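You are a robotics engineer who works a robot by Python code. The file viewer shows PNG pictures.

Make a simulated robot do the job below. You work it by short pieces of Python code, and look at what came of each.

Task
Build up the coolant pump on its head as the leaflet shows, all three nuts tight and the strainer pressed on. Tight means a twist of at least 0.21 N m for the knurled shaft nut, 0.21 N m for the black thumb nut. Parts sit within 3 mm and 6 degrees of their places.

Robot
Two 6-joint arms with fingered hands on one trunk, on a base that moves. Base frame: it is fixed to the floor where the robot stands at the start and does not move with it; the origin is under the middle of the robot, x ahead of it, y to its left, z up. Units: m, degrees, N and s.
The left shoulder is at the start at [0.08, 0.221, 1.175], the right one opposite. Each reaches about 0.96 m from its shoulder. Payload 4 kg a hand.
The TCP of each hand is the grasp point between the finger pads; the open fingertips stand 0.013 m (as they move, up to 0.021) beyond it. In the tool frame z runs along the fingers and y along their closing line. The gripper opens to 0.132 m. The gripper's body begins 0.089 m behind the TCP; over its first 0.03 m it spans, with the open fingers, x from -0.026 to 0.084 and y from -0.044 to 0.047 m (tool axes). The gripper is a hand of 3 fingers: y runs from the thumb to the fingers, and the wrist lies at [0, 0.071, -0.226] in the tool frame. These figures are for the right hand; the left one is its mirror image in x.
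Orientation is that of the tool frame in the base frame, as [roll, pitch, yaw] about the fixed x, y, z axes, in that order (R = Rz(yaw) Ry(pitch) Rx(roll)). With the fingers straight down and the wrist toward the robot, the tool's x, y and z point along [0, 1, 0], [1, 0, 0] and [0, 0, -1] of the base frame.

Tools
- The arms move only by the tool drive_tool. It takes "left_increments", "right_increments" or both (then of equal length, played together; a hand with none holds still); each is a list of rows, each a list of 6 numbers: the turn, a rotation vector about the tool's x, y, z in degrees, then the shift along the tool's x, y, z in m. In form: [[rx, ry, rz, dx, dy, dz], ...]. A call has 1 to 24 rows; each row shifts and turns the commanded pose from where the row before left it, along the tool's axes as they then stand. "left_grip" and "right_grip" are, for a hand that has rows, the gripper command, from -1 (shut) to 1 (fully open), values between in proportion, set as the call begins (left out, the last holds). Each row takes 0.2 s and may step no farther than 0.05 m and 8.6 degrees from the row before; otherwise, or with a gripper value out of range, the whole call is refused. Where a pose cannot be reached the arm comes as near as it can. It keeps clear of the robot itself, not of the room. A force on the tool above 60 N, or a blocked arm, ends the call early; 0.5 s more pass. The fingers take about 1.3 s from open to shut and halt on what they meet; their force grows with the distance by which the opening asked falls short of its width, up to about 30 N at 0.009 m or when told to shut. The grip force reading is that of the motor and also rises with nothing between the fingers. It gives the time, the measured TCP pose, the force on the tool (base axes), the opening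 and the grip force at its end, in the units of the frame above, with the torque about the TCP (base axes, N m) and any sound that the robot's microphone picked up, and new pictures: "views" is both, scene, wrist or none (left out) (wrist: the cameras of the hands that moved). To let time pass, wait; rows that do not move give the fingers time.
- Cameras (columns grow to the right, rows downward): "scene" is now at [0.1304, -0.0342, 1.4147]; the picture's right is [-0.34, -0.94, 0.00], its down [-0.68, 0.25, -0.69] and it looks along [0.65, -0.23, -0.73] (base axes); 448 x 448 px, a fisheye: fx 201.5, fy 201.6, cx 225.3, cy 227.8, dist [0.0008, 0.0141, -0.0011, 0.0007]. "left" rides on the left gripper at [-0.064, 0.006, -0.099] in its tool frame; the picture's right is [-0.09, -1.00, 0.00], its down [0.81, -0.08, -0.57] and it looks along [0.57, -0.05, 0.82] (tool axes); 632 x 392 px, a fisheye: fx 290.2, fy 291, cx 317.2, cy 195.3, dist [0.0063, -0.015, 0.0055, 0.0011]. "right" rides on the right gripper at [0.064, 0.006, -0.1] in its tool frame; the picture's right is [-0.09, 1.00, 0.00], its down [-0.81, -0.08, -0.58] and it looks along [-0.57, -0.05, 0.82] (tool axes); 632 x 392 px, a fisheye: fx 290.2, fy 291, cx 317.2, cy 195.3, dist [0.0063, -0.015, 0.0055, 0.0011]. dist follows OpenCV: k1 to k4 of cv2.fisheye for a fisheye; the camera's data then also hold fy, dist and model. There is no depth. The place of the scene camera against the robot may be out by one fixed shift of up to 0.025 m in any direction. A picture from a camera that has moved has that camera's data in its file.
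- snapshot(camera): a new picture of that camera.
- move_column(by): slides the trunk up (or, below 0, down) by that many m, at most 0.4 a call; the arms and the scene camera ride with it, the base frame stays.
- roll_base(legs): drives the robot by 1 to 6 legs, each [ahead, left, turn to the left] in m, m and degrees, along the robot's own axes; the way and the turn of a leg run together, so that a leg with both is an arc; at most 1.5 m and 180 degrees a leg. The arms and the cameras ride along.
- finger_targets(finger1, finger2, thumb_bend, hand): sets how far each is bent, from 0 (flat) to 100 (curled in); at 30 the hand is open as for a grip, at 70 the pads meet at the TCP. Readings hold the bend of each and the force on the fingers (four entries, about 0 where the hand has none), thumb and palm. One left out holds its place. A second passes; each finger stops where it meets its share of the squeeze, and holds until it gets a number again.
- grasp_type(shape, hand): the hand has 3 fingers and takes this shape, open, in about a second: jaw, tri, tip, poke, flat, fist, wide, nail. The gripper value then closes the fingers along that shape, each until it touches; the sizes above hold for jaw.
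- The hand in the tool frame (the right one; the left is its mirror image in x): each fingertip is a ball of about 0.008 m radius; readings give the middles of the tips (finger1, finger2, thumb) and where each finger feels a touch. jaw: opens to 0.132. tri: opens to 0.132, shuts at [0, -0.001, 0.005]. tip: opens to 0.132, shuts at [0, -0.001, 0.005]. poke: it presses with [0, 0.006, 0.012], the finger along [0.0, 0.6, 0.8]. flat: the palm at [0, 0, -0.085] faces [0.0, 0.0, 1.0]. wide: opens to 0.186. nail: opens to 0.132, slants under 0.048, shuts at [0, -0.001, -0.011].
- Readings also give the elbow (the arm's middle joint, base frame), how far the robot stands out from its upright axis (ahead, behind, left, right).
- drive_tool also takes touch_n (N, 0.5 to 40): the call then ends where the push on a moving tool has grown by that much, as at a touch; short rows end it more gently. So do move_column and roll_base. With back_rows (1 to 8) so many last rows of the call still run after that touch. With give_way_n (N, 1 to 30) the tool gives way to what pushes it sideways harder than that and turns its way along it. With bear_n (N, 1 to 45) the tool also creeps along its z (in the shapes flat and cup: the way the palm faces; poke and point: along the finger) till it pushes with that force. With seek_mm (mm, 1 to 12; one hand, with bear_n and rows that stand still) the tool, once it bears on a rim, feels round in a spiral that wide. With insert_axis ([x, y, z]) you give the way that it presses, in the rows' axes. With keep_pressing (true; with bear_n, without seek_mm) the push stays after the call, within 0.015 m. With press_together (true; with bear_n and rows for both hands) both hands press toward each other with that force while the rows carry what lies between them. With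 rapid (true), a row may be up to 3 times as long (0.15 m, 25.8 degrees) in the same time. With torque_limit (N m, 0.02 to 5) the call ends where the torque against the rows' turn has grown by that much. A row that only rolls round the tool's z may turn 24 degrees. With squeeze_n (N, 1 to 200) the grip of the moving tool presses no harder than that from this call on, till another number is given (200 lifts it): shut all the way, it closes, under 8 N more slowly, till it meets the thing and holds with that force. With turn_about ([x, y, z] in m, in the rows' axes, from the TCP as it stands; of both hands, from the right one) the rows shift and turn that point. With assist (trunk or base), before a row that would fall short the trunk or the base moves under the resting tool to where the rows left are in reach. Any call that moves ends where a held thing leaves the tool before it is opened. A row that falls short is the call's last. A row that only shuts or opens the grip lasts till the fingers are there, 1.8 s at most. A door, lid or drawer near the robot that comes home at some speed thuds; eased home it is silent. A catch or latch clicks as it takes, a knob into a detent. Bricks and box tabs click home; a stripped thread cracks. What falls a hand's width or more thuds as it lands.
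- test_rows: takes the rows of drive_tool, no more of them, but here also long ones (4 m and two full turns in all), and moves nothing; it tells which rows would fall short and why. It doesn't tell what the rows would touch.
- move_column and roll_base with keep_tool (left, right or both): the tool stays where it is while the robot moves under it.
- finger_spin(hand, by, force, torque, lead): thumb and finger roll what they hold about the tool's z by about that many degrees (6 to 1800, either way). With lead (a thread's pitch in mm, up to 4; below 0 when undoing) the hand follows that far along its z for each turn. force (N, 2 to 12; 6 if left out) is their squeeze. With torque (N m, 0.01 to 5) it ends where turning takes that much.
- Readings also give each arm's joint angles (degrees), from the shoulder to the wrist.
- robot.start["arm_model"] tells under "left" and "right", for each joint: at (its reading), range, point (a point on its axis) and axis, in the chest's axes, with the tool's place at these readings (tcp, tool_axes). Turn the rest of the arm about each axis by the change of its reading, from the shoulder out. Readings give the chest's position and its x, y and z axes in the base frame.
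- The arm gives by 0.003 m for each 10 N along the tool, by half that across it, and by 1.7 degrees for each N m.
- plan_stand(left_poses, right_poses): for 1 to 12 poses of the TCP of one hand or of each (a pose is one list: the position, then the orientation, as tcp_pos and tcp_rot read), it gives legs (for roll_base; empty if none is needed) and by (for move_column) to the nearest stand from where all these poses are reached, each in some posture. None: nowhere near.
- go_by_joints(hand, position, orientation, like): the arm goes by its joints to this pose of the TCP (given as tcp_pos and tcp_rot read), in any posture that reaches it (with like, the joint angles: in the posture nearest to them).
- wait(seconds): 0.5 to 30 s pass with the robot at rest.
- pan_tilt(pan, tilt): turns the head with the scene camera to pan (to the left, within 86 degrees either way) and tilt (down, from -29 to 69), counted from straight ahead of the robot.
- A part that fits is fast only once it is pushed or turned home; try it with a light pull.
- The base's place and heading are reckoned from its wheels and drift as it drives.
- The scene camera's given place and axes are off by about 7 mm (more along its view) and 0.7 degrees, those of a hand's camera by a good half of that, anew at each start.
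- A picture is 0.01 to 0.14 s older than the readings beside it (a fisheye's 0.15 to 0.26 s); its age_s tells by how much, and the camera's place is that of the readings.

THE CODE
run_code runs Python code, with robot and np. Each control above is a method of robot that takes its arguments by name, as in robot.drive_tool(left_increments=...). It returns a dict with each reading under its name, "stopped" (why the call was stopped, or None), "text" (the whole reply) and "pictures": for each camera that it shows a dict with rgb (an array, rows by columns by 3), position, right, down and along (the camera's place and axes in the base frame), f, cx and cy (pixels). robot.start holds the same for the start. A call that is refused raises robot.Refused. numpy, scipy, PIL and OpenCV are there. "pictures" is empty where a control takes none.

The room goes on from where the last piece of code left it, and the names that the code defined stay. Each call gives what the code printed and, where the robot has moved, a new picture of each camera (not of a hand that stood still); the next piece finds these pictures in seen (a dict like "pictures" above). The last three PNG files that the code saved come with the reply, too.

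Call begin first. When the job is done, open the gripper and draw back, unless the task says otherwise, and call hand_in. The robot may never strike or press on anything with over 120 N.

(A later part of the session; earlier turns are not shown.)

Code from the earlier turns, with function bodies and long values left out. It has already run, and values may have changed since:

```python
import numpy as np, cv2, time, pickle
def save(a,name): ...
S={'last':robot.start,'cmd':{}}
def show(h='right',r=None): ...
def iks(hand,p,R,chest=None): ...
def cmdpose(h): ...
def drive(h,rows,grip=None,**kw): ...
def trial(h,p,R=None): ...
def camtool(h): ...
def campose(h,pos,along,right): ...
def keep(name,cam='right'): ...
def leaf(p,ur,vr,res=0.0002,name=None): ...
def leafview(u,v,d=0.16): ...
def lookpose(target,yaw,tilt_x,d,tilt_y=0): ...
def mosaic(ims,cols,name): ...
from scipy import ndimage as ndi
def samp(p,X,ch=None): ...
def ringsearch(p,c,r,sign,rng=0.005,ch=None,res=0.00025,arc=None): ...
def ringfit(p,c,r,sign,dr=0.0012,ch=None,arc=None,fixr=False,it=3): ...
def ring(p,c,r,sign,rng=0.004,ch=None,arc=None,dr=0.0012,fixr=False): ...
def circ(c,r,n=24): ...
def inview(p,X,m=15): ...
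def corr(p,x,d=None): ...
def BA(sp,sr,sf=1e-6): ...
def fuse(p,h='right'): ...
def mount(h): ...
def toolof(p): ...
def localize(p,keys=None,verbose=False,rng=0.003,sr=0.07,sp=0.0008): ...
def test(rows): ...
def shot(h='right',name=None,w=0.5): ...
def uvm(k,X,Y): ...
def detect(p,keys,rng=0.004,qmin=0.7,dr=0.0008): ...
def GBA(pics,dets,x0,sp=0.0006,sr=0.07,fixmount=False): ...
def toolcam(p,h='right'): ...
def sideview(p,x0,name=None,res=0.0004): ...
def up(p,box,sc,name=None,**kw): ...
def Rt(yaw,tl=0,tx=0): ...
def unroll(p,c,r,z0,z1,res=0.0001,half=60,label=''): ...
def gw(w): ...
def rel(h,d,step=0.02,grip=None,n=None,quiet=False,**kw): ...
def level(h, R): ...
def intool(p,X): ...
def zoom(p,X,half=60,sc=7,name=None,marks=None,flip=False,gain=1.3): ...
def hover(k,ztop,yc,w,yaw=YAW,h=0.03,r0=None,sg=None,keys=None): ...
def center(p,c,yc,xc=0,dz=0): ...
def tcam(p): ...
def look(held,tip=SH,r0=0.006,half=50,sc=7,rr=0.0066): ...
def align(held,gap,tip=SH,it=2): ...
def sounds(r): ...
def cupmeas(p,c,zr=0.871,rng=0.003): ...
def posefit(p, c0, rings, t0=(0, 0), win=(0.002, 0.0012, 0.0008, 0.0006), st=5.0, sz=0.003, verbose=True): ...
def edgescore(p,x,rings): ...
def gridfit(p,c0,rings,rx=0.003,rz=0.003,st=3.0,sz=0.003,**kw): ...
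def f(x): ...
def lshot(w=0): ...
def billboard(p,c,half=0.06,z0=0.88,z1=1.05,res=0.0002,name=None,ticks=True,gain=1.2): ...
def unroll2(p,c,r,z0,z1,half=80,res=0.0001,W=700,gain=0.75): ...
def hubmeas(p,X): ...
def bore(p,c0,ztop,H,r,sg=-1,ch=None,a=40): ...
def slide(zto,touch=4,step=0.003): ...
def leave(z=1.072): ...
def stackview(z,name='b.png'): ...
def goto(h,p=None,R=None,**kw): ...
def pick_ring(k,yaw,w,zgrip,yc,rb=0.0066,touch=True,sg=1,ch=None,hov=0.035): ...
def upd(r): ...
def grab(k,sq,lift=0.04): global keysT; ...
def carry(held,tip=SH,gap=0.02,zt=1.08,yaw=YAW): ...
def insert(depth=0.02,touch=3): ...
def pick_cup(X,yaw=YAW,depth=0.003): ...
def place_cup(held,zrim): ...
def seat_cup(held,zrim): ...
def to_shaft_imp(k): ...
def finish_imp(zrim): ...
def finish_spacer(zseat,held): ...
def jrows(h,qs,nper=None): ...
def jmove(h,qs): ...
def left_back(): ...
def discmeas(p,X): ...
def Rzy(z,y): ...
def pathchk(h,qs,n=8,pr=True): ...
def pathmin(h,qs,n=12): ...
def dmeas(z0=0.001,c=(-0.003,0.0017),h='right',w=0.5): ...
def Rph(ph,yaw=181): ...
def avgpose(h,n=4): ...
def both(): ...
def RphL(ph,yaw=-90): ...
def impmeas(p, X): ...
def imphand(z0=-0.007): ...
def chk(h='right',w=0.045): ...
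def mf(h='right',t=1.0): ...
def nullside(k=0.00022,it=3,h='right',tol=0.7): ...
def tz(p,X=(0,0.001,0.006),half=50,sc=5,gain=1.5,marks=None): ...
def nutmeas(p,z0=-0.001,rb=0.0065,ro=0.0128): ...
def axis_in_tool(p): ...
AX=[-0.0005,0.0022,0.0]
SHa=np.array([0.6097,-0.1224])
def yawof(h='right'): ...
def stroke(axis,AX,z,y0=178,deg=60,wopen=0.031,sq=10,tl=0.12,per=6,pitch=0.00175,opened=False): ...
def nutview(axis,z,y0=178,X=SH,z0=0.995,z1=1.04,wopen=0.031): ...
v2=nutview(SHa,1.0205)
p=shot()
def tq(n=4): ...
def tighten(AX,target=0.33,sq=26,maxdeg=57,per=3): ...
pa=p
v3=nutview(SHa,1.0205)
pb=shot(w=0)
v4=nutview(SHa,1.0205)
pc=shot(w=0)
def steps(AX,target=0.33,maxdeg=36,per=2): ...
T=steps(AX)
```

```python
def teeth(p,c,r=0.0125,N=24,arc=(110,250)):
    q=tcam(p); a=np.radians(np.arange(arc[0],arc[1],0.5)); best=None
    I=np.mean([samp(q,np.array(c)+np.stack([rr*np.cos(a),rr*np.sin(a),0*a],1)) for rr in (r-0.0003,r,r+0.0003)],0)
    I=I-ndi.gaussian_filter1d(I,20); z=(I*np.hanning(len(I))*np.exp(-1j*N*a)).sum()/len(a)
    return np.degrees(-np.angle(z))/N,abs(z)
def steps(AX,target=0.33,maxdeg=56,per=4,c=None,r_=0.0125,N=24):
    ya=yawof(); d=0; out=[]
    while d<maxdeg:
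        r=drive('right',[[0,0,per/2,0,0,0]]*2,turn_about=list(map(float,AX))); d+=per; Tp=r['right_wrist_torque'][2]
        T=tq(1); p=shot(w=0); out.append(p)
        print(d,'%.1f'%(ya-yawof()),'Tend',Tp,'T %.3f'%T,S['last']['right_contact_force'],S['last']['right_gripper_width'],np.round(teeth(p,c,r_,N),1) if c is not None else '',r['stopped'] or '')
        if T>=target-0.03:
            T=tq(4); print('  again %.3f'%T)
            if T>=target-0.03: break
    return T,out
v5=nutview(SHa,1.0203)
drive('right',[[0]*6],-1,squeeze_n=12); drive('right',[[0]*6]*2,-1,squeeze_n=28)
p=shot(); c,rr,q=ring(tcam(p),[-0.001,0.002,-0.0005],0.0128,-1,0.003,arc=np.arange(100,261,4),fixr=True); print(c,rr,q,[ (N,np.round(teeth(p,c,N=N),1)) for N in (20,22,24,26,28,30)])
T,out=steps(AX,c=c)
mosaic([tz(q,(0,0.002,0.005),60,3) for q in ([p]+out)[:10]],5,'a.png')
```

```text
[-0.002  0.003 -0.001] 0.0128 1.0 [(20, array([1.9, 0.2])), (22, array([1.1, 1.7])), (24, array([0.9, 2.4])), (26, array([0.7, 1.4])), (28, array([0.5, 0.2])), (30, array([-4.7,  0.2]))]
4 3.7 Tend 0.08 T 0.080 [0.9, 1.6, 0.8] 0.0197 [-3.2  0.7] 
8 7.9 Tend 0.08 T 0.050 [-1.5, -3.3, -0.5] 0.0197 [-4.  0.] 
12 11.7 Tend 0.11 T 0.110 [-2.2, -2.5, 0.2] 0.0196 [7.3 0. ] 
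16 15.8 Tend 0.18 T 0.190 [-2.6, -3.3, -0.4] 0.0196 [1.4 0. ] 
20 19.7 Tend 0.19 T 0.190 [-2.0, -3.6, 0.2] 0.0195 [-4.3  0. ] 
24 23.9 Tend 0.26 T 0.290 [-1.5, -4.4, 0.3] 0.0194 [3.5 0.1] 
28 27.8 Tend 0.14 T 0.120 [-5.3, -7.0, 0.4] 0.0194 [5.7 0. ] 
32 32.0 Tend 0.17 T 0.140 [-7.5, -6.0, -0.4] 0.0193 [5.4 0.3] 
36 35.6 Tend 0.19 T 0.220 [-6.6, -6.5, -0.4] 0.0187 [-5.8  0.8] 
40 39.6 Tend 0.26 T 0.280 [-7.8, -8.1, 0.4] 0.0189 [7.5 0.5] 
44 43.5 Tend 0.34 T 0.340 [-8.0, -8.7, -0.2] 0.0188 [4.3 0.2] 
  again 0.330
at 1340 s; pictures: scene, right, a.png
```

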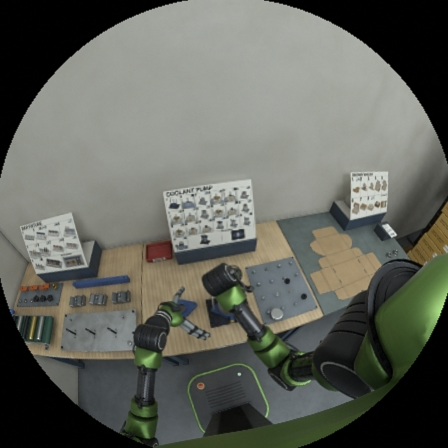

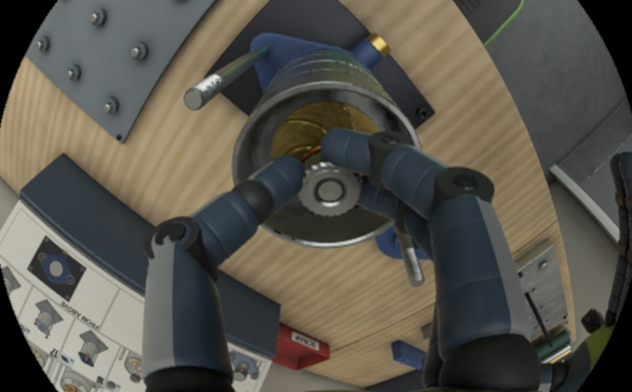

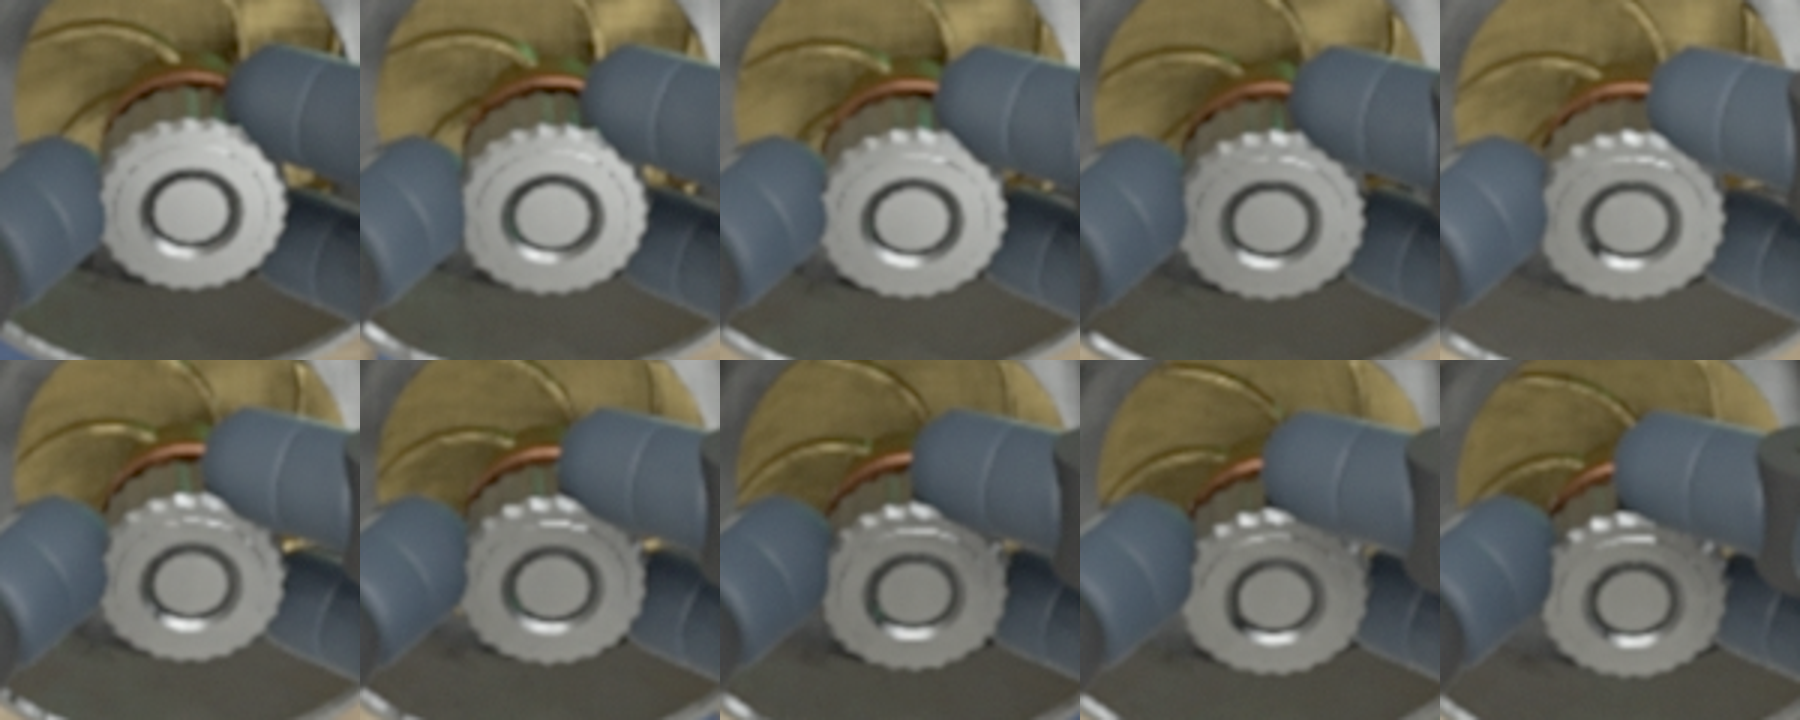

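```python
print(S['last'].get('right_touch'),S['last']['right_fingertips'])
drive('right',[[0,0,-3,0,0,0]],turn_about=AX)
v6=nutview(SHa,1.0203); show()
def nutangle(p,X,ro=0.0128,N=24):
    # phase of the knurl in the world, from the far edge of the top face
    yaw=np.degrees(np.arctan2(*toolof(p)[1][1::-1,0]))
    c,rr,q=ring(p,X,ro,-1,0.003,arc=yaw+np.arange(60,301,4),fixr=True)
    a=np.radians(yaw+np.arange(120,240,0.5)); I=np.mean([samp(p,c+np.stack([r_*np.cos(a),r_*np.sin(a),0*a],1)) for r_ in (ro-0.0003,ro,ro+0.0003)],0)
    I=I-ndi.gaussian_filter1d(I,20); z=(I*np.hanning(len(I))*np.exp(-1j*N*a)).sum()/len(a)
    print('centre tool',(intool(p,c)*1000).round(2),'world',(c*1000).round(1),'q',round(q,2),'phase %.1f amp %.1f'%(np.degrees(-np.angle(z))/N,abs(z))); return c
p=shot(); c=nutangle(p,[0.6097,-0.1224,1.0205]); save(np.vstack([v4,v5,v6]),'b.png'); pa=p
save(tz(p,(0,0.002,0.015),75,5),'a.png')
```

```text
[[0.0053, 0.0066, 0.0027], [-0.0113, 0.0155, 0.0041], [-0.0009, -0.0098, 0.0023]] [[0.0121, 0.0078, 0.0031], [-0.012, 0.0197, 0.0043], [-0.001, -0.0164, 0.0036]]
r t 1345.7 pos [0.6163, -0.1221, 1.0222] rot [-179.9, 0.4, -92.7] F [-1.3, 0.5, -0.6] T [0.03, 0.04, -0.01] w 0.031 gf 0.1 ff [0.6, 0.1, 0.0] q [-13.9, -8.8, 0.0, 129.6, -10.7, -82.0, -165.1] stop None
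centre tool [0.44 6.07 1.53] world [ 610.  -121.7 1020.5] q 1.0 phase -3.5 amp 3.2
at 1346 s; pictures: scene, right, b.png, a.png
```

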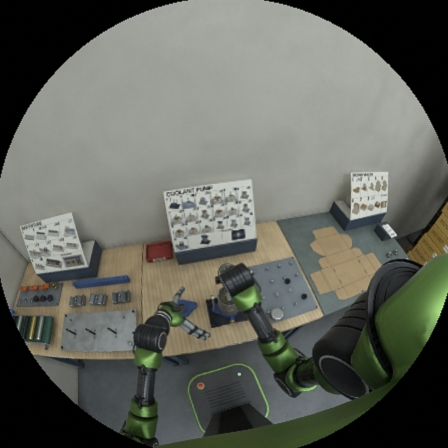

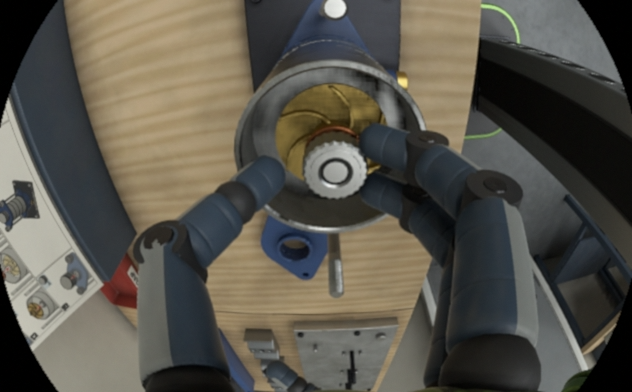

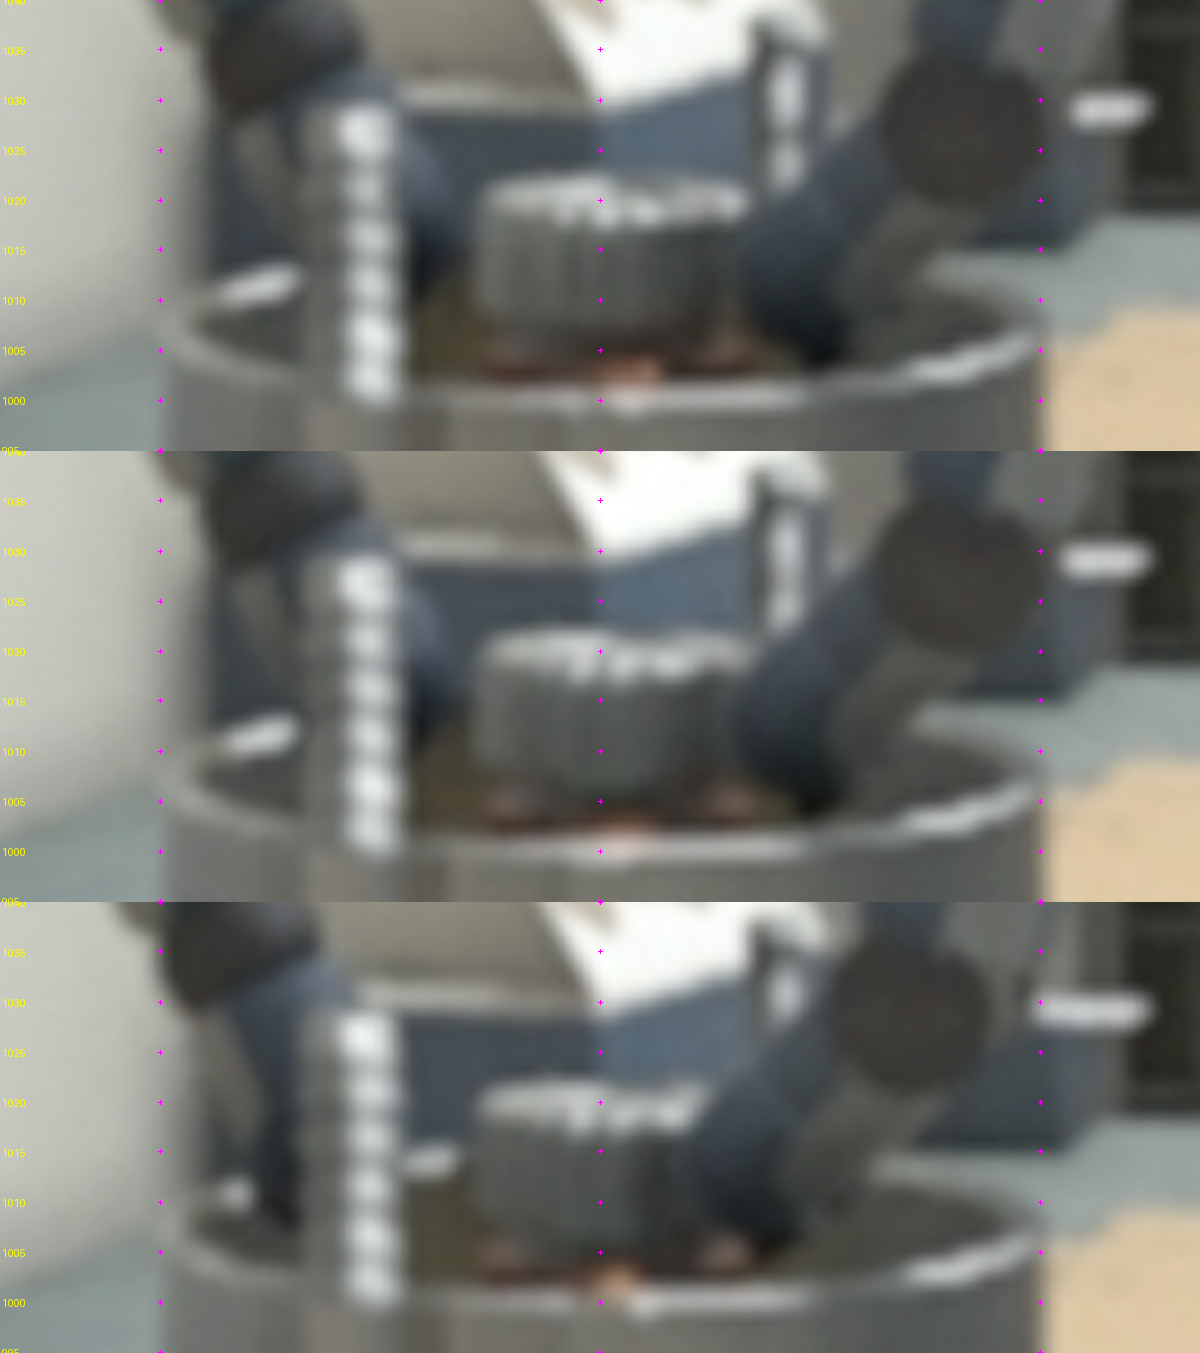

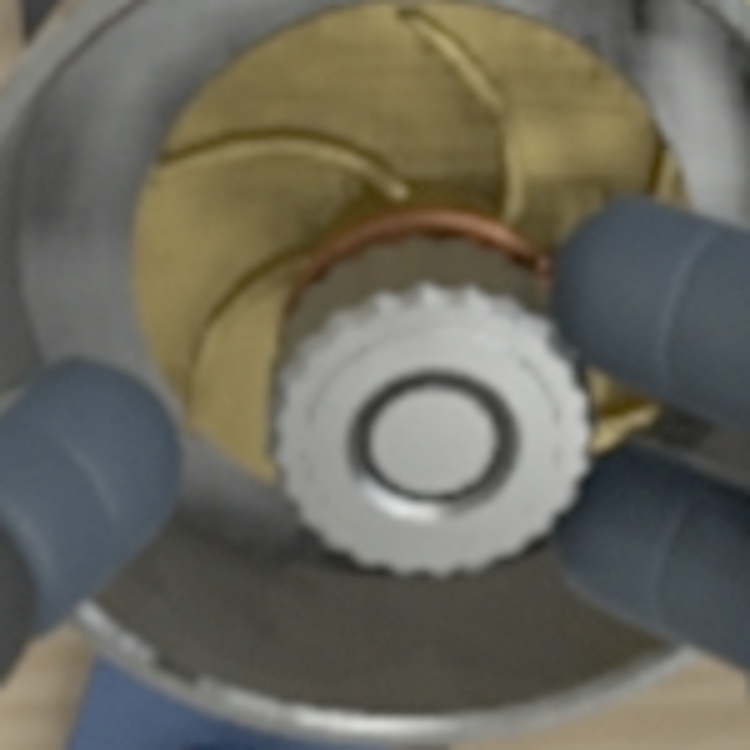

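```python
def recentre(c,xc=0.0003,yc=0.002,z=None,X=None,ro=0.0128,N=24):
    for _ in range(3):
        p=shot(); c=nutangle(p,c,ro,N); P,R=toolof(p); e=intool(p,c)-[xc,yc,0]; d=R@[e[0],e[1],0]; d[2]=0 if z is None else z-P[2]
        if np.linalg.norm(d)<0.0009: break
        rel('right',d,quiet=True)
    return c
def nettq(c,n=3):
    Ts=[]
    for _ in range(n):
        r=upd(robot.wait(seconds=0.5)); P=np.array(r['right_tcp_pos']); F=np.array(r['right_mean force']); d=np.array(c)-P
        Ts.append(r['right_wrist_torque'][2]-(d[0]*F[1]-d[1]*F[0]))
    return float(np.mean(Ts)),F
c=recentre(c,z=1.0198)
print('free',nettq(c,4))
drive('right',[[0]*6],-1,squeeze_n=12); r=drive('right',[[0]*6]*2,-1,squeeze_n=200); print(r['right_gripper_force'],r['right_fingertips'],r.get('right_touch'))
ya=yawof(); AX2=[0.0005,0.002,0]
for i in range(6):
    r=drive('right',[[0,0,1.5,0,0,0]]*2,turn_about=AX2); T,F=nettq(c,2)
    print('%.1f'%(ya-yawof()),'Tend',r['right_wrist_torque'][2],'net %.3f'%T,F,r['right_fingertips'][0][1],r['right_fingertips'][1][1],r['right_fingertips'][2][1])
    if T>0.36 or np.hypot(*F[:2])>14: break
```

```text
centre tool [0.41 6.06 1.63] world [ 610.  -121.7 1020.5] q 1.0 phase -3.6 amp 3.1
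centre tool [-0.26  1.8   0.3 ] world [ 610.5 -120.3 1020.5] q 0.93 phase -2.8 amp 2.7
centre tool [ 1.85  2.3  -1.56] world [ 609.7 -121.4 1020.5] q 0.97 phase -2.7 amp 2.9
free (0.00485126983968614, array([-0.16,  0.19,  0.2 ]))
28.4 [[0.0117, 0.0185, 0.0053], [-0.0123, 0.0172, 0.0039], [-0.0001, -0.0158, 0.0029]] [[0.0097, 0.0145, 0.0054], [-0.0078, 0.0134, 0.0041], [0.0013, -0.0105, 0.0031]]
2.8 Tend 0.18 net 0.162 [ 3.25 -1.26  0.34] 0.0185 0.0172 -0.0158
5.6 Tend 0.31 net 0.340 [ 3.15 -1.76 -0.12] 0.0185 0.0172 -0.0166
8.6 Tend 0.36 net 0.315 [ 2.64 -2.35 -0.46] 0.0185 0.0168 -0.0166
12.0 Tend 0.12 net 0.104 [ 0.55 -4.98  0.09] 0.0168 0.0169 -0.0166
14.7 Tend 0.17 net 0.153 [ 0.75 -4.85 -0.31] 0.0165 0.0169 -0.0166
17.6 Tend 0.21 net 0.232 [ 0.68 -6.48  0.08] 0.0152 0.0169 -0.0166
at 1366 s; pictures: scene, right
```

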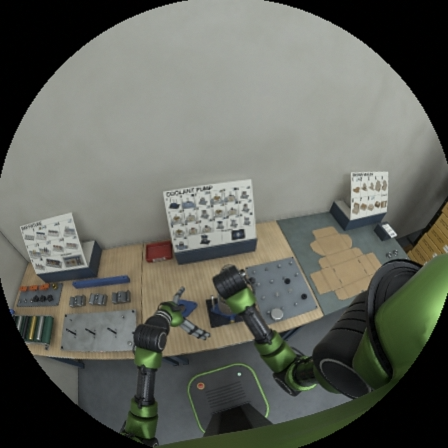

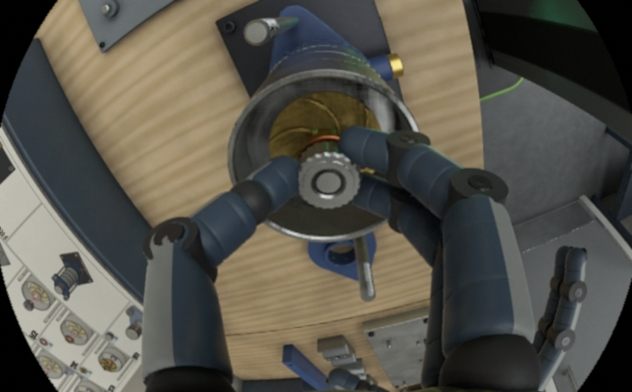

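```python
drive('right',[[0,0,-2,0,0,0]],turn_about=AX2)
drive('right',[[0]*6],gw(0.033)); R=Rt(178); goto('right',np.r_[c[:2]-(R@[0,0.002,0])[:2],1.0205],R,ang=8)
p=shot(); c=nutangle(p,c); mosaic([tz(pa,(0,0.004,0.015),75,5),tz(p,(0,0.002,0.015),75,5)],2,'a.png')
```

```text
r t 1370.0 pos [0.6121, -0.12, 1.0211] rot [180.0, -0.3, -92.1] F [0.1, -0.6, 1.0] T [-0.02, 0.01, 0.01] w 0.0319 gf 0.0 ff [0.0, 0.0, 0.0] q [-14.8, -9.3, 0.0, 129.9, -11.4, -82.0, -165.3] stop None
centre tool [2.42 2.02 0.95] world [ 610.1 -122.  1020.5] q 0.97 phase -3.0 amp 3.7
at 1370 s; pictures: scene, right, a.png
```

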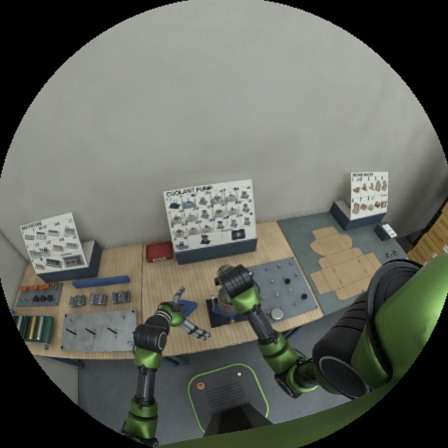

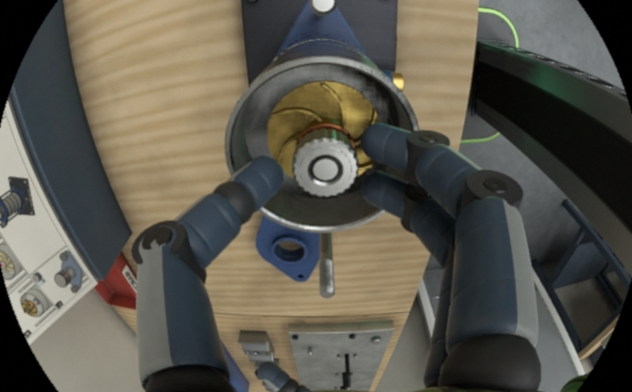

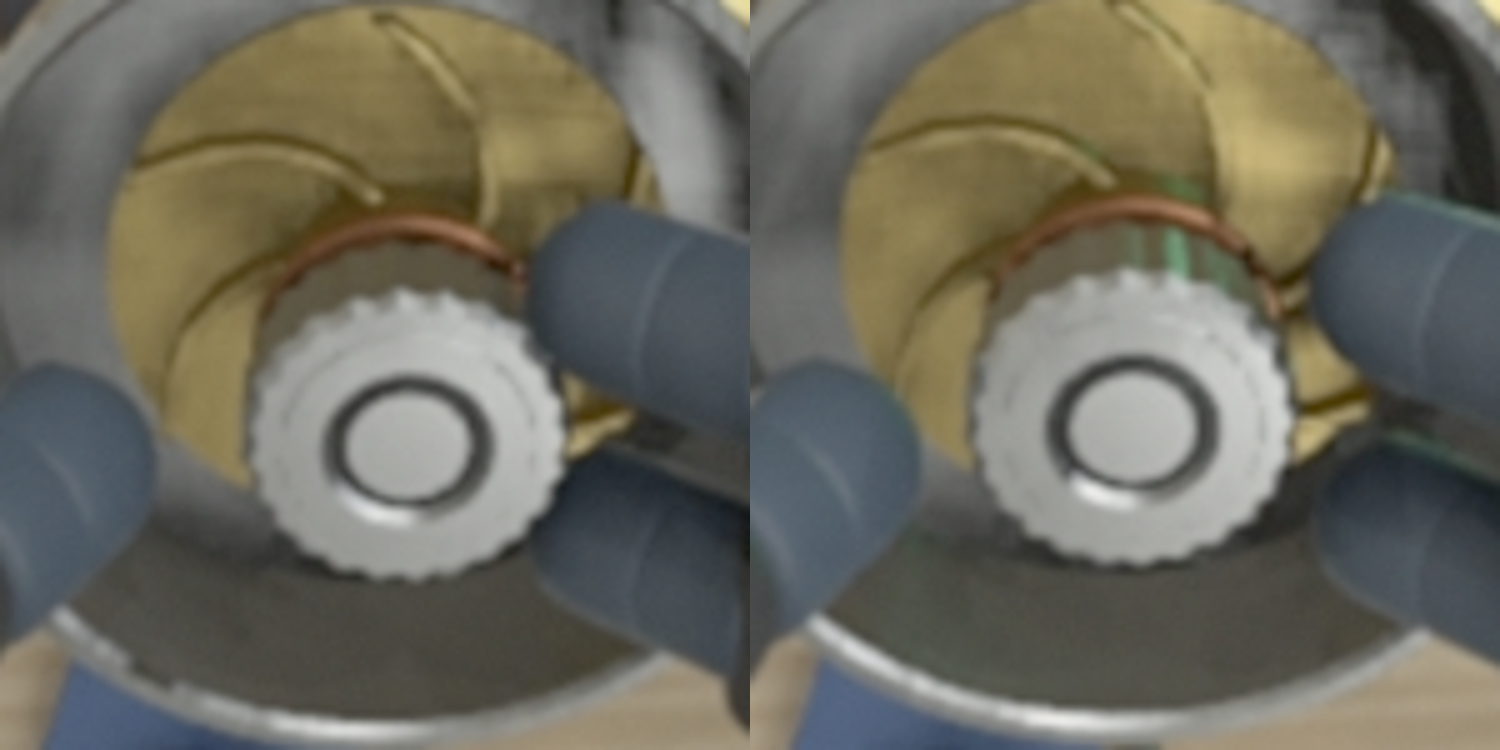

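```python
def twist(c,xc,y0,deg=16,tl=0.42,z=1.0198,ro=0.0128,N=24,wopen=0.033,yc=0.002,per=1.5):
    R=Rt(y0); goto('right',np.r_[c[:2]-(R@[xc,yc,0])[:2],z],R,ang=8,quiet=True)
    c=recentre(c,xc=xc,yc=yc,z=z,ro=ro,N=N)
    drive('right',[[0]*6],-1,squeeze_n=12); r=drive('right',[[0]*6]*2,-1,squeeze_n=200); ya=yawof(); log=[]
    for i in range(int(deg/(2*per))):
        r=drive('right',[[0,0,per,0,0,0]]*2,turn_about=[xc+0.0007,yc,0]); F=np.array(r['right_contact_force']); d=np.array(c)-r['right_tcp_pos']
        T=r['right_wrist_torque'][2]-(d[0]*F[1]-d[1]*F[0]); log.append((round(ya-yawof(),1),round(T,2),round(float(np.hypot(*F[:2])),1)))
        if T>tl or np.hypot(*F[:2])>15: break
    print(log,'hold %.3f'%nettq(c,2)[0])
    drive('right',[[0,0,-2,0,0,0]],turn_about=[xc,yc,0]); drive('right',[[0]*6],gw(wopen)); return c
c=twist(c,-0.001,174,deg=24)
c=twist(c,-0.003,168,deg=24)
R=Rt(178); goto('right',np.r_[c[:2]-(R@[0,0.002,0])[:2],1.0205],R,ang=8,quiet=True)
p=shot(); c=nutangle(p,c); mosaic([tz(pa,(0,0.004,0.015),75,5),tz(p,(0,0.002,0.015),75,5)],2,'a.png')
```

```text
centre tool [ 0.11  2.22 -1.87] world [ 610.2 -122.1 1020.5] q 0.97 phase -3.1 amp 3.1
centre tool [-2.94  1.56  1.06] world [ 610.3 -120.8 1020.5] q 0.98 phase -3.0 amp 2.2
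centre tool [-0.49  1.32 -1.08] world [ 610.4 -120.7 1020.5] q 1.0 phase -3.5 amp 2.6
[(np.float64(2.6), np.float64(0.04), 3.8), (np.float64(5.9), np.float64(0.05), 2.3), (np.float64(8.6), np.float64(0.05), 0.1), (np.float64(11.9), np.float64(0.15), 2.0), (np.float64(14.7), np.float64(0.2), 3.7), (np.float64(17.3), np.float64(0.25), 5.5), (np.float64(20.3), np.float64(0.38), 5.5), (np.float64(23.6), np.float64(0.22), 7.3)] hold 0.184
centre tool [-0.15  2.66 -2.1 ] world [ 610.9 -120.4 1020.5] q 0.95 phase -2.9 amp 2.5
centre tool [-1.91  2.32 -1.87] world [ 610.1 -121.5 1020.5] q 1.0 phase -2.9 amp 2.7
centre tool [-4.51  1.57  1.81] world [ 610.  -120.7 1020.5] q 0.97 phase -2.9 amp 2.4
[(np.float64(2.7), np.float64(0.06), 4.2), (np.float64(5.7), np.float64(0.11), 5.3), (np.float64(8.7), np.float64(0.21), 3.6), (np.float64(11.4), np.float64(0.28), 4.6), (np.float64(14.5), np.float64(0.2), 6.4), (np.float64(18.0), np.float64(-0.0), 9.4), (np.float64(20.8), np.float64(0.09), 9.0), (np.float64(23.7), np.float64(0.12), 7.2)] hold 0.131
centre tool [2.36 5.61 1.4 ] world [ 609.7 -121.4 1020.5] q 0.97 phase -3.1 amp 3.8
at 1408 s; pictures: scene, right, a.png
```

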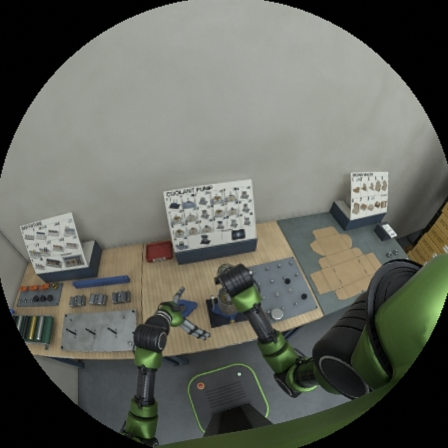

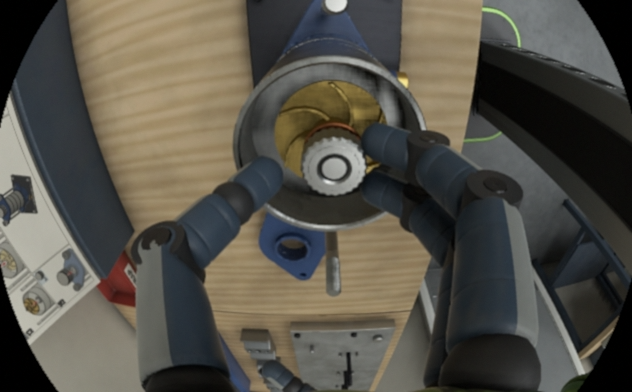

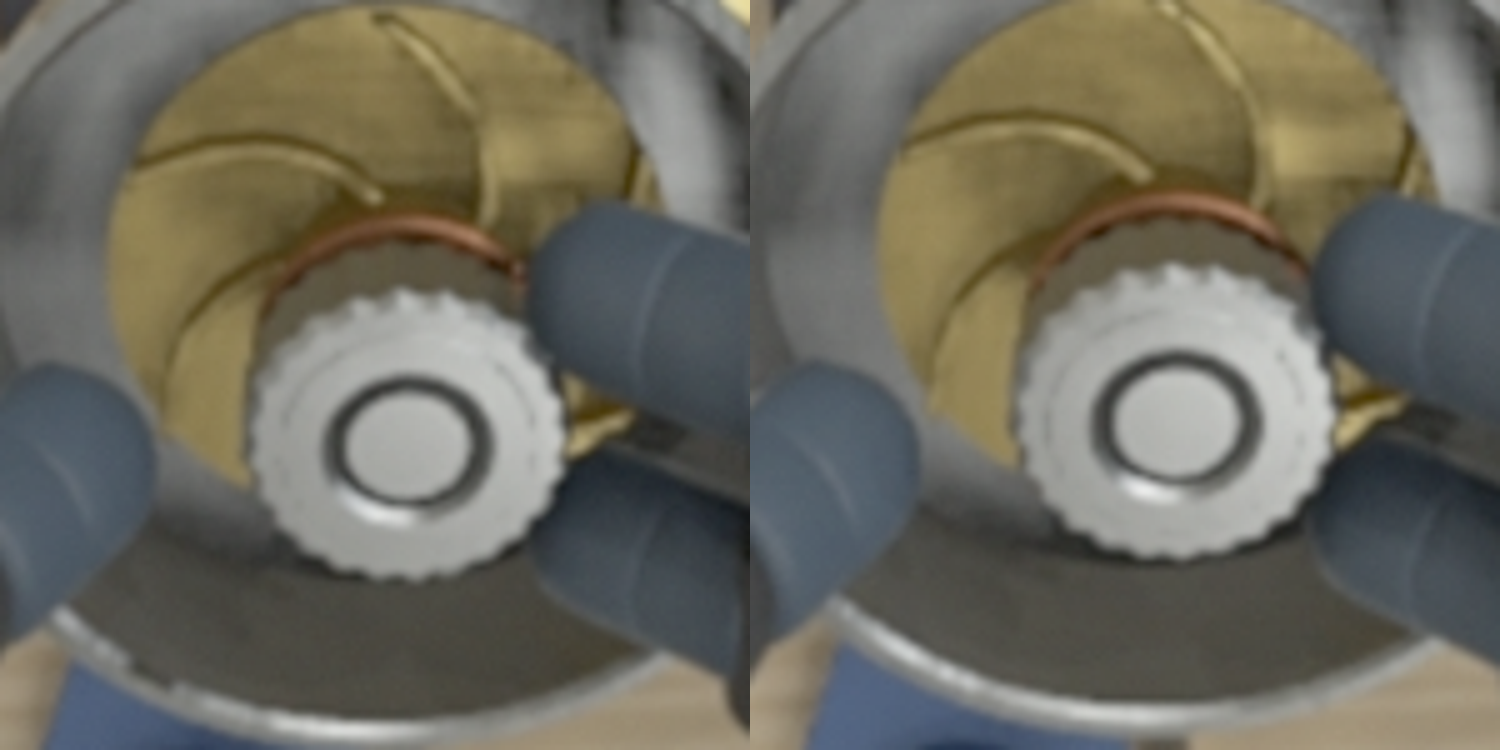

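```python
R=Rt(166); goto('right',np.r_[c[:2]-(R@[0,0.002,0])[:2],1.0198],R,ang=8,quiet=True)
c=recentre(c,xc=-0.001,z=1.0198)
drive('right',[[0]*6],-1,squeeze_n=12); r=drive('right',[[0]*6]*2,-1,squeeze_n=200); ya=yawof(); log=[]
for i in range(11):
    r=drive('right',[[0,0,-1,0,0,0]],turn_about=[0,0.002,0]); T,F=nettq(c,2); log.append((round(float(ya-yawof()),1),round(T,2),round(float(np.hypot(*F[:2])),1)))
    if T<-0.205: break
print(log)
drive('right',[[0,0,2,0,0,0]],turn_about=[0,0.002,0]); drive('right',[[0]*6],gw(0.033))
R=Rt(178); goto('right',np.r_[c[:2]-(R@[0,0.002,0])[:2],1.0205],R,ang=8,quiet=True)
p=shot(); c=nutangle(p,c)
```

```text
centre tool [ 1.66  0.75 -2.02] world [ 610.2 -121.1 1020.5] q 0.95 phase -2.7 amp 2.6
centre tool [-0.76  1.79 -0.  ] world [ 610.5 -121.6 1020.5] q 1.0 phase -3.0 amp 2.3
[(-1.0, -0.03, 3.1), (-2.0, -0.06, 2.7), (-3.0, -0.06, 1.2), (-4.1, -0.06, 2.7), (-5.0, -0.04, 4.2), (-6.2, -0.04, 4.4), (-7.0, -0.08, 1.0), (-8.2, -0.03, 2.6), (-9.1, -0.03, 2.8), (-10.2, -0.04, 1.3), (-11.1, -0.03, 2.6)]
centre tool [-1.11  2.4  -0.9 ] world [ 610.5 -120.5 1020.5] q 0.93 phase -6.3 amp 2.9
at 1435 s; pictures: scene, right
```

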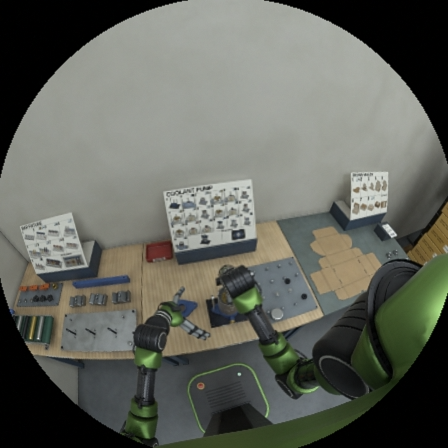

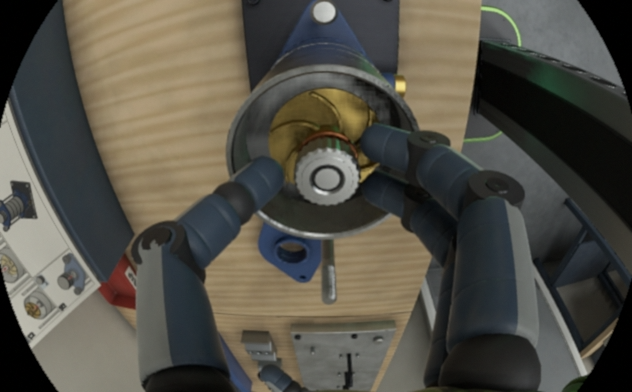

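```python
def phase(p,c,ro=0.0128,N=24,arc=(130,225)):
    yaw=np.degrees(np.arctan2(*toolof(p)[1][1::-1,0]))
    c2,rr,q=ring(p,c,ro,-1,0.003,arc=yaw+np.arange(110,241,4),fixr=True)
    a=np.radians(yaw+np.arange(arc[0],arc[1],0.5)); I=np.mean([samp(p,c2+np.stack([r_*np.cos(a),r_*np.sin(a),0*a],1)) for r_ in (ro-0.0003,ro,ro+0.0003)],0)
    I=I-ndi.gaussian_filter1d(I,20); z=(I*np.hanning(len(I))*np.exp(-1j*N*a)).sum()/len(a)
    return np.degrees(-np.angle(z))/N,abs(z),c2
def vanes(p,c):
    yaw=np.degrees(np.arctan2(*toolof(p)[1][1::-1,0])); a=np.radians(yaw+np.arange(-75,25,0.5))
    I=samp(p,np.r_[c[:2],0.993]+0.024*np.stack([np.cos(a),np.sin(a),0*a],1)); G=np.abs(np.gradient(ndi.gaussian_filter1d(I,1)))
    z=(G*np.hanning(len(G))*np.exp(-1j*6*a)).sum(); return np.degrees(-np.angle(z))/6
def curve(c,seq,ax,ro=0.0128,N=24,stopT=0.4,van=True):
    ya=yawof()
    for d in seq:
        r=drive('right',[[0,0,d,0,0,0]],turn_about=ax); Te=r['right_wrist_torque'][2]; T,F=nettq(c,2); p=shot(w=0); ph,amp,c2=phase(p,c,ro,N); ft=S['last']['right_fingertips']
        print('hand %5.1f Tend %5.2f T %5.2f F %4.1f Fz %4.1f nut %5.1f (%.1f) vane %5.1f'%(ya-yawof(),Te,T,np.hypot(*F[:2]),F[2],ph,amp,vanes(p,c) if van else 0),(intool(p,c2)[:2]*1000).round(1),ft[0][1],ft[1][1],ft[2][1])
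        if abs(T)>stopT or np.hypot(*F[:2])>14: break
c=recentre(c,xc=0.0,z=1.0203); p=shot(); print(phase(p,c),vanes(p,c))
drive('right',[[0]*6],-1,squeeze_n=12); r=drive('right',[[0]*6]*2,-1,squeeze_n=200)
curve(c,[2]*14,[0.0007,0.002,0],stopT=0.33)
```

```text
centre tool [-1.06  2.42 -0.9 ] world [ 610.5 -120.4 1020.5] q 0.95 phase -6.1 amp 2.9
centre tool [ 0.74  1.81 -0.8 ] world [ 610.4 -121.2 1020.5] q 0.97 phase -6.2 amp 3.0
centre tool [ 0.78  2.4  -0.56] world [ 609.7 -121.  1020.5] q 0.98 phase -6.5 amp 2.8
(np.float64(-6.248026056596474), np.float64(2.553491615326973), array([ 0.61 , -0.122,  1.02 ])) 23.5654753966873
hand   1.4 Tend  0.05 T  0.06 F  3.3 Fz -0.1 nut  -5.9 (2.6) vane -29.8 [-1.   2.4] 0.0153 0.0175 -0.0177
hand   3.4 Tend  0.11 T  0.06 F  3.9 Fz -0.3 nut  -6.7 (2.5) vane  27.2 [-1.3  2.4] 0.0153 0.0175 -0.0177
hand   5.4 Tend  0.13 T  0.09 F  3.3 Fz -0.2 nut   6.6 (2.5) vane  21.7 [-1.5  2.3] 0.0153 0.0175 -0.0177
hand   7.3 Tend  0.16 T  0.09 F  3.3 Fz -0.2 nut   4.8 (2.3) vane  17.0 [-1.2  2.3] 0.0153 0.0175 -0.0177
hand   9.3 Tend  0.14 T  0.09 F  3.0 Fz -0.1 nut   2.7 (2.4) vane  16.5 [-1.4  2.3] 0.0153 0.0175 -0.0177
hand  11.3 Tend  0.13 T  0.10 F  3.3 Fz -0.2 nut   1.2 (2.0) vane  14.8 [-1.2  2.1] 0.0153 0.0175 -0.0177
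hand  13.4 Tend  0.17 T  0.10 F  1.1 Fz  0.1 nut  -1.0 (2.0) vane  22.1 [-1.2  2.2] 0.0153 0.0175 -0.0177
hand  15.5 Tend  0.12 T  0.14 F  3.0 Fz -0.3 nut  -2.5 (1.9) vane  12.0 [-1.9  2. ] 0.0153 0.0175 -0.0177
hand  17.3 Tend  0.19 T  0.17 F  2.9 Fz -0.2 nut  -2.4 (1.9) vane  13.8 [-2.1  1.9] 0.0153 0.0175 -0.0177
hand  19.5 Tend  0.22 T  0.24 F  2.5 Fz  0.2 nut  -2.8 (2.1) vane  11.8 [-1.7  1.6] 0.0152 0.0162 -0.0181
hand  21.4 Tend  0.26 T  0.25 F  1.3 Fz -0.1 nut  -2.8 (2.1) vane   9.4 [-1.9  1.6] 0.0152 0.017 -0.0181
hand  23.2 Tend  0.25 T  0.25 F  1.0 Fz  0.4 nut  -2.5 (2.1) vane  13.0 [-1.7  1.6] 0.0152 0.0161 -0.0181
hand  25.2 Tend  0.32 T  0.31 F  1.3 Fz  0.6 nut  -2.7 (1.9) vane  12.5 [-1.4  1.7] 0.0152 0.0168 -0.0181
hand  27.1 Tend  0.33 T  0.34 F  1.6 Fz  0.4 nut  -3.2 (1.8) vane  12.5 [-1.5  1.8] 0.0152 0.0168 -0.0181
at 1464 s; pictures: scene, right
```

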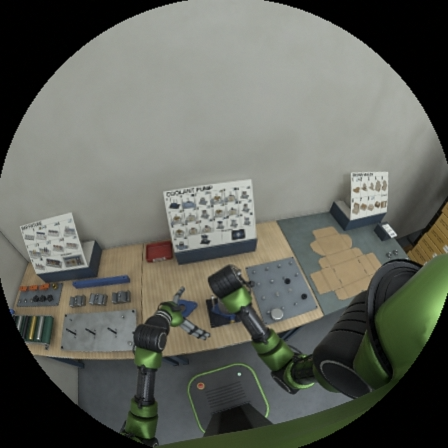

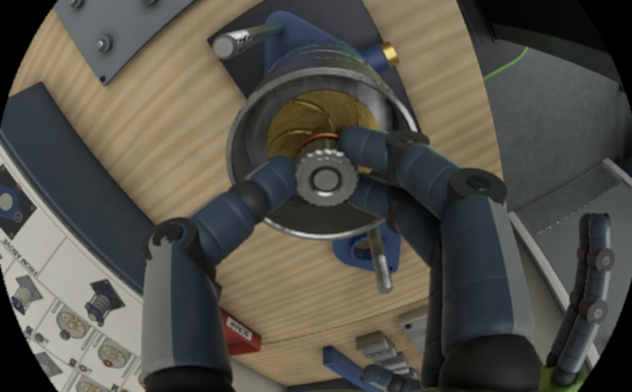

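```python
curve(c,[1.5]*8,[0.0,0.002,0],stopT=0.48)
```

```text
hand   1.2 Tend  0.38 T  0.39 F  2.5 Fz -0.2 nut  -2.9 (1.9) vane  14.2 [-1.1  1.6] 0.0152 0.0168 -0.0181
hand   2.8 Tend  0.41 T  0.44 F  1.7 Fz  0.1 nut  -2.9 (1.8) vane  12.3 [-1.7  1.7] 0.0152 0.0168 -0.0181
hand   4.2 Tend  0.39 T  0.33 F  2.3 Fz -0.1 nut  -2.7 (1.8) vane  12.3 [-2.4  1.6] 0.0134 0.0168 -0.0186
hand   6.3 Tend  0.15 T  0.11 F  4.4 Fz  0.1 nut  -2.4 (1.8) vane  14.6 [-2.6  1.8] 0.0134 0.0189 -0.0186
hand   7.9 Tend  0.14 T  0.12 F  7.5 Fz  0.0 nut  -2.6 (1.8) vane  10.4 [-3.4  1.6] 0.0128 0.0189 -0.0186
hand   9.2 Tend  0.13 T  0.12 F  7.6 Fz  0.1 nut  -2.1 (1.7) vane  13.7 [-3.9  1.8] 0.0128 0.0189 -0.0186
hand  10.7 Tend  0.16 T  0.12 F  7.2 Fz  0.2 nut  -2.4 (1.8) vane  18.3 [-3.6  1.8] 0.0128 0.0189 -0.0186
hand  12.2 Tend  0.20 T  0.17 F  7.1 Fz  0.1 nut  -2.5 (1.8) vane  18.1 [-3.6  1.8] 0.0128 0.0189 -0.0186
at 1477 s; pictures: scene, right
```

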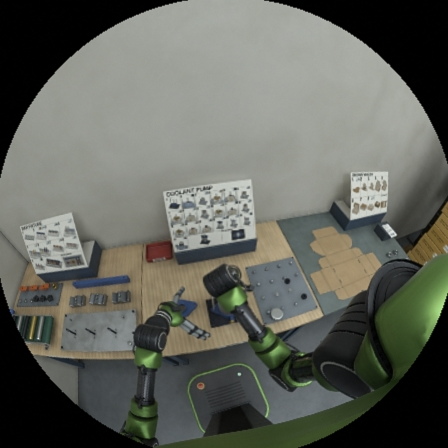

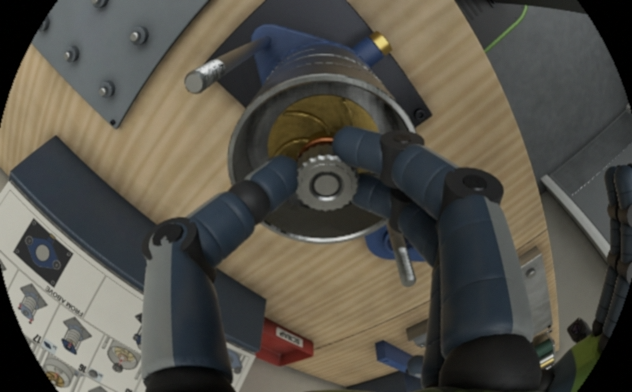

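```python
drive('right',[[0]*6],gw(0.033))
R=Rt(166); goto('right',np.r_[c[:2]-(R@[0,0.002,0])[:2],1.0203],R,ang=8,quiet=True)
c=recentre(c,xc=-0.0005,z=1.0203); p=shot(); print(phase(p,c),vanes(p,c))
drive('right',[[0]*6],-1,squeeze_n=12); r=drive('right',[[0]*6]*2,-1,squeeze_n=200)
curve(c,[0,-1.5,-1.5,-1.5,-1.5],[0.0,0.002,0],stopT=0.15)
```

```text
centre tool [ 1.29  2.15 -0.08] world [ 610.9 -120.4 1020.5] q 1.0 phase -2.9 amp 3.0
centre tool [-0.42  2.03  0.42] world [ 610.3 -121.2 1020.5] q 0.98 phase -3.3 amp 2.8
(np.float64(-3.4178848004795053), np.float64(2.77502509650905), array([ 0.61 , -0.121,  1.02 ])) 7.325562208017373
hand   0.0 Tend -0.01 T -0.05 F  2.0 Fz  0.1 nut  -2.2 (2.4) vane  13.5 [-1.1  2.3] 0.016 0.0173 -0.0171
hand  -1.5 Tend -0.08 T -0.06 F  1.0 Fz -0.1 nut  -1.1 (2.2) vane  13.6 [-1.   2.5] 0.016 0.0173 -0.0171
hand  -2.9 Tend -0.10 T -0.05 F  1.1 Fz -0.2 nut   0.4 (2.2) vane  16.0 [-1.2  2.5] 0.016 0.0173 -0.0171
hand  -4.2 Tend -0.10 T -0.07 F  1.0 Fz -0.2 nut   1.8 (2.5) vane  18.3 [-1.5  2.4] 0.016 0.0173 -0.0171
hand  -5.8 Tend -0.08 T -0.06 F  0.9 Fz -0.3 nut   3.1 (2.5) vane  17.1 [-1.1  2.3] 0.016 0.0173 -0.0171
at 1492 s; pictures: scene, right
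```

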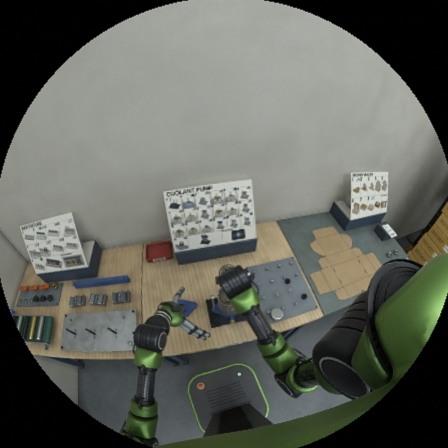

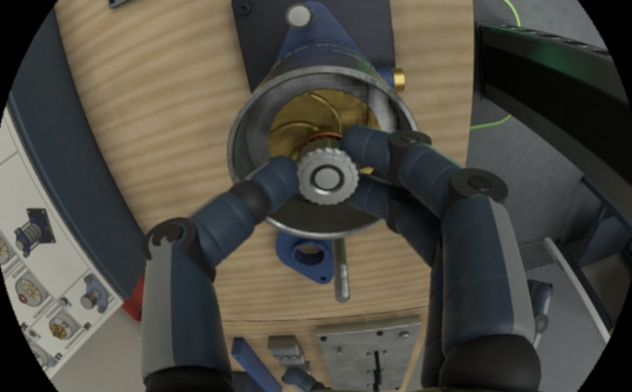

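```python
curve(c,[2,2,2,2,2,1.5,1.5,1.5,1.5,1.5,1.5,1.5,1.5],[0.0003,0.002,0],stopT=0.35)
```

```text
hand   1.5 Tend  0.07 T  0.07 F  1.8 Fz -0.3 nut   3.5 (2.3) vane  25.5 [-1.1  2.2] 0.016 0.0173 -0.0171
hand   3.7 Tend  0.14 T  0.07 F  3.3 Fz -0.2 nut   2.3 (2.4) vane  17.7 [-1.3  2.2] 0.016 0.0173 -0.0171
hand   5.4 Tend  0.14 T  0.09 F  1.7 Fz  0.3 nut   0.2 (2.2) vane  16.2 [-1.   2.2] 0.016 0.0173 -0.0171
hand   7.4 Tend  0.13 T  0.10 F  1.3 Fz -0.1 nut  -1.6 (1.9) vane  14.7 [-0.8  2. ] 0.016 0.0172 -0.0177
hand   9.4 Tend  0.15 T  0.10 F  2.0 Fz  0.5 nut  -2.4 (2.2) vane  13.8 [-1.6  1.9] 0.016 0.0158 -0.0177
hand  10.7 Tend  0.18 T  0.19 F  1.1 Fz -0.0 nut  -2.5 (2.3) vane  10.6 [-1.3  1.8] 0.016 0.0161 -0.0177
hand  12.3 Tend  0.23 T  0.20 F  2.9 Fz  0.3 nut  -2.4 (2.3) vane  10.7 [-1.4  1.9] 0.016 0.0168 -0.0177
hand  14.0 Tend  0.20 T  0.20 F  3.0 Fz  0.2 nut  -2.8 (2.1) vane   6.8 [-1.4  1.9] 0.016 0.0168 -0.0177
hand  15.1 Tend  0.23 T  0.21 F  1.6 Fz  0.4 nut  -2.3 (2.0) vane  11.2 [-1.7  1.8] 0.016 0.0168 -0.0177
hand  16.7 Tend  0.22 T  0.24 F  3.1 Fz  0.1 nut  -2.5 (1.9) vane   9.8 [-1.3  1.9] 0.016 0.0168 -0.0177
hand  18.3 Tend  0.28 T  0.28 F  2.5 Fz  0.2 nut  -2.7 (2.1) vane  13.1 [-1.5  1.5] 0.0148 0.0159 -0.0177
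hand  19.7 Tend  0.33 T  0.31 F  3.7 Fz  0.3 nut  -2.6 (2.3) vane  12.4 [-1.9  1.6] 0.0148 0.0159 -0.0177
hand  21.1 Tend  0.34 T  0.33 F  3.6 Fz  0.1 nut  -2.8 (2.1) vane  10.6 [-1.8  1.7] 0.0148 0.0173 -0.0177
at 1513 s; pictures: scene, right
```

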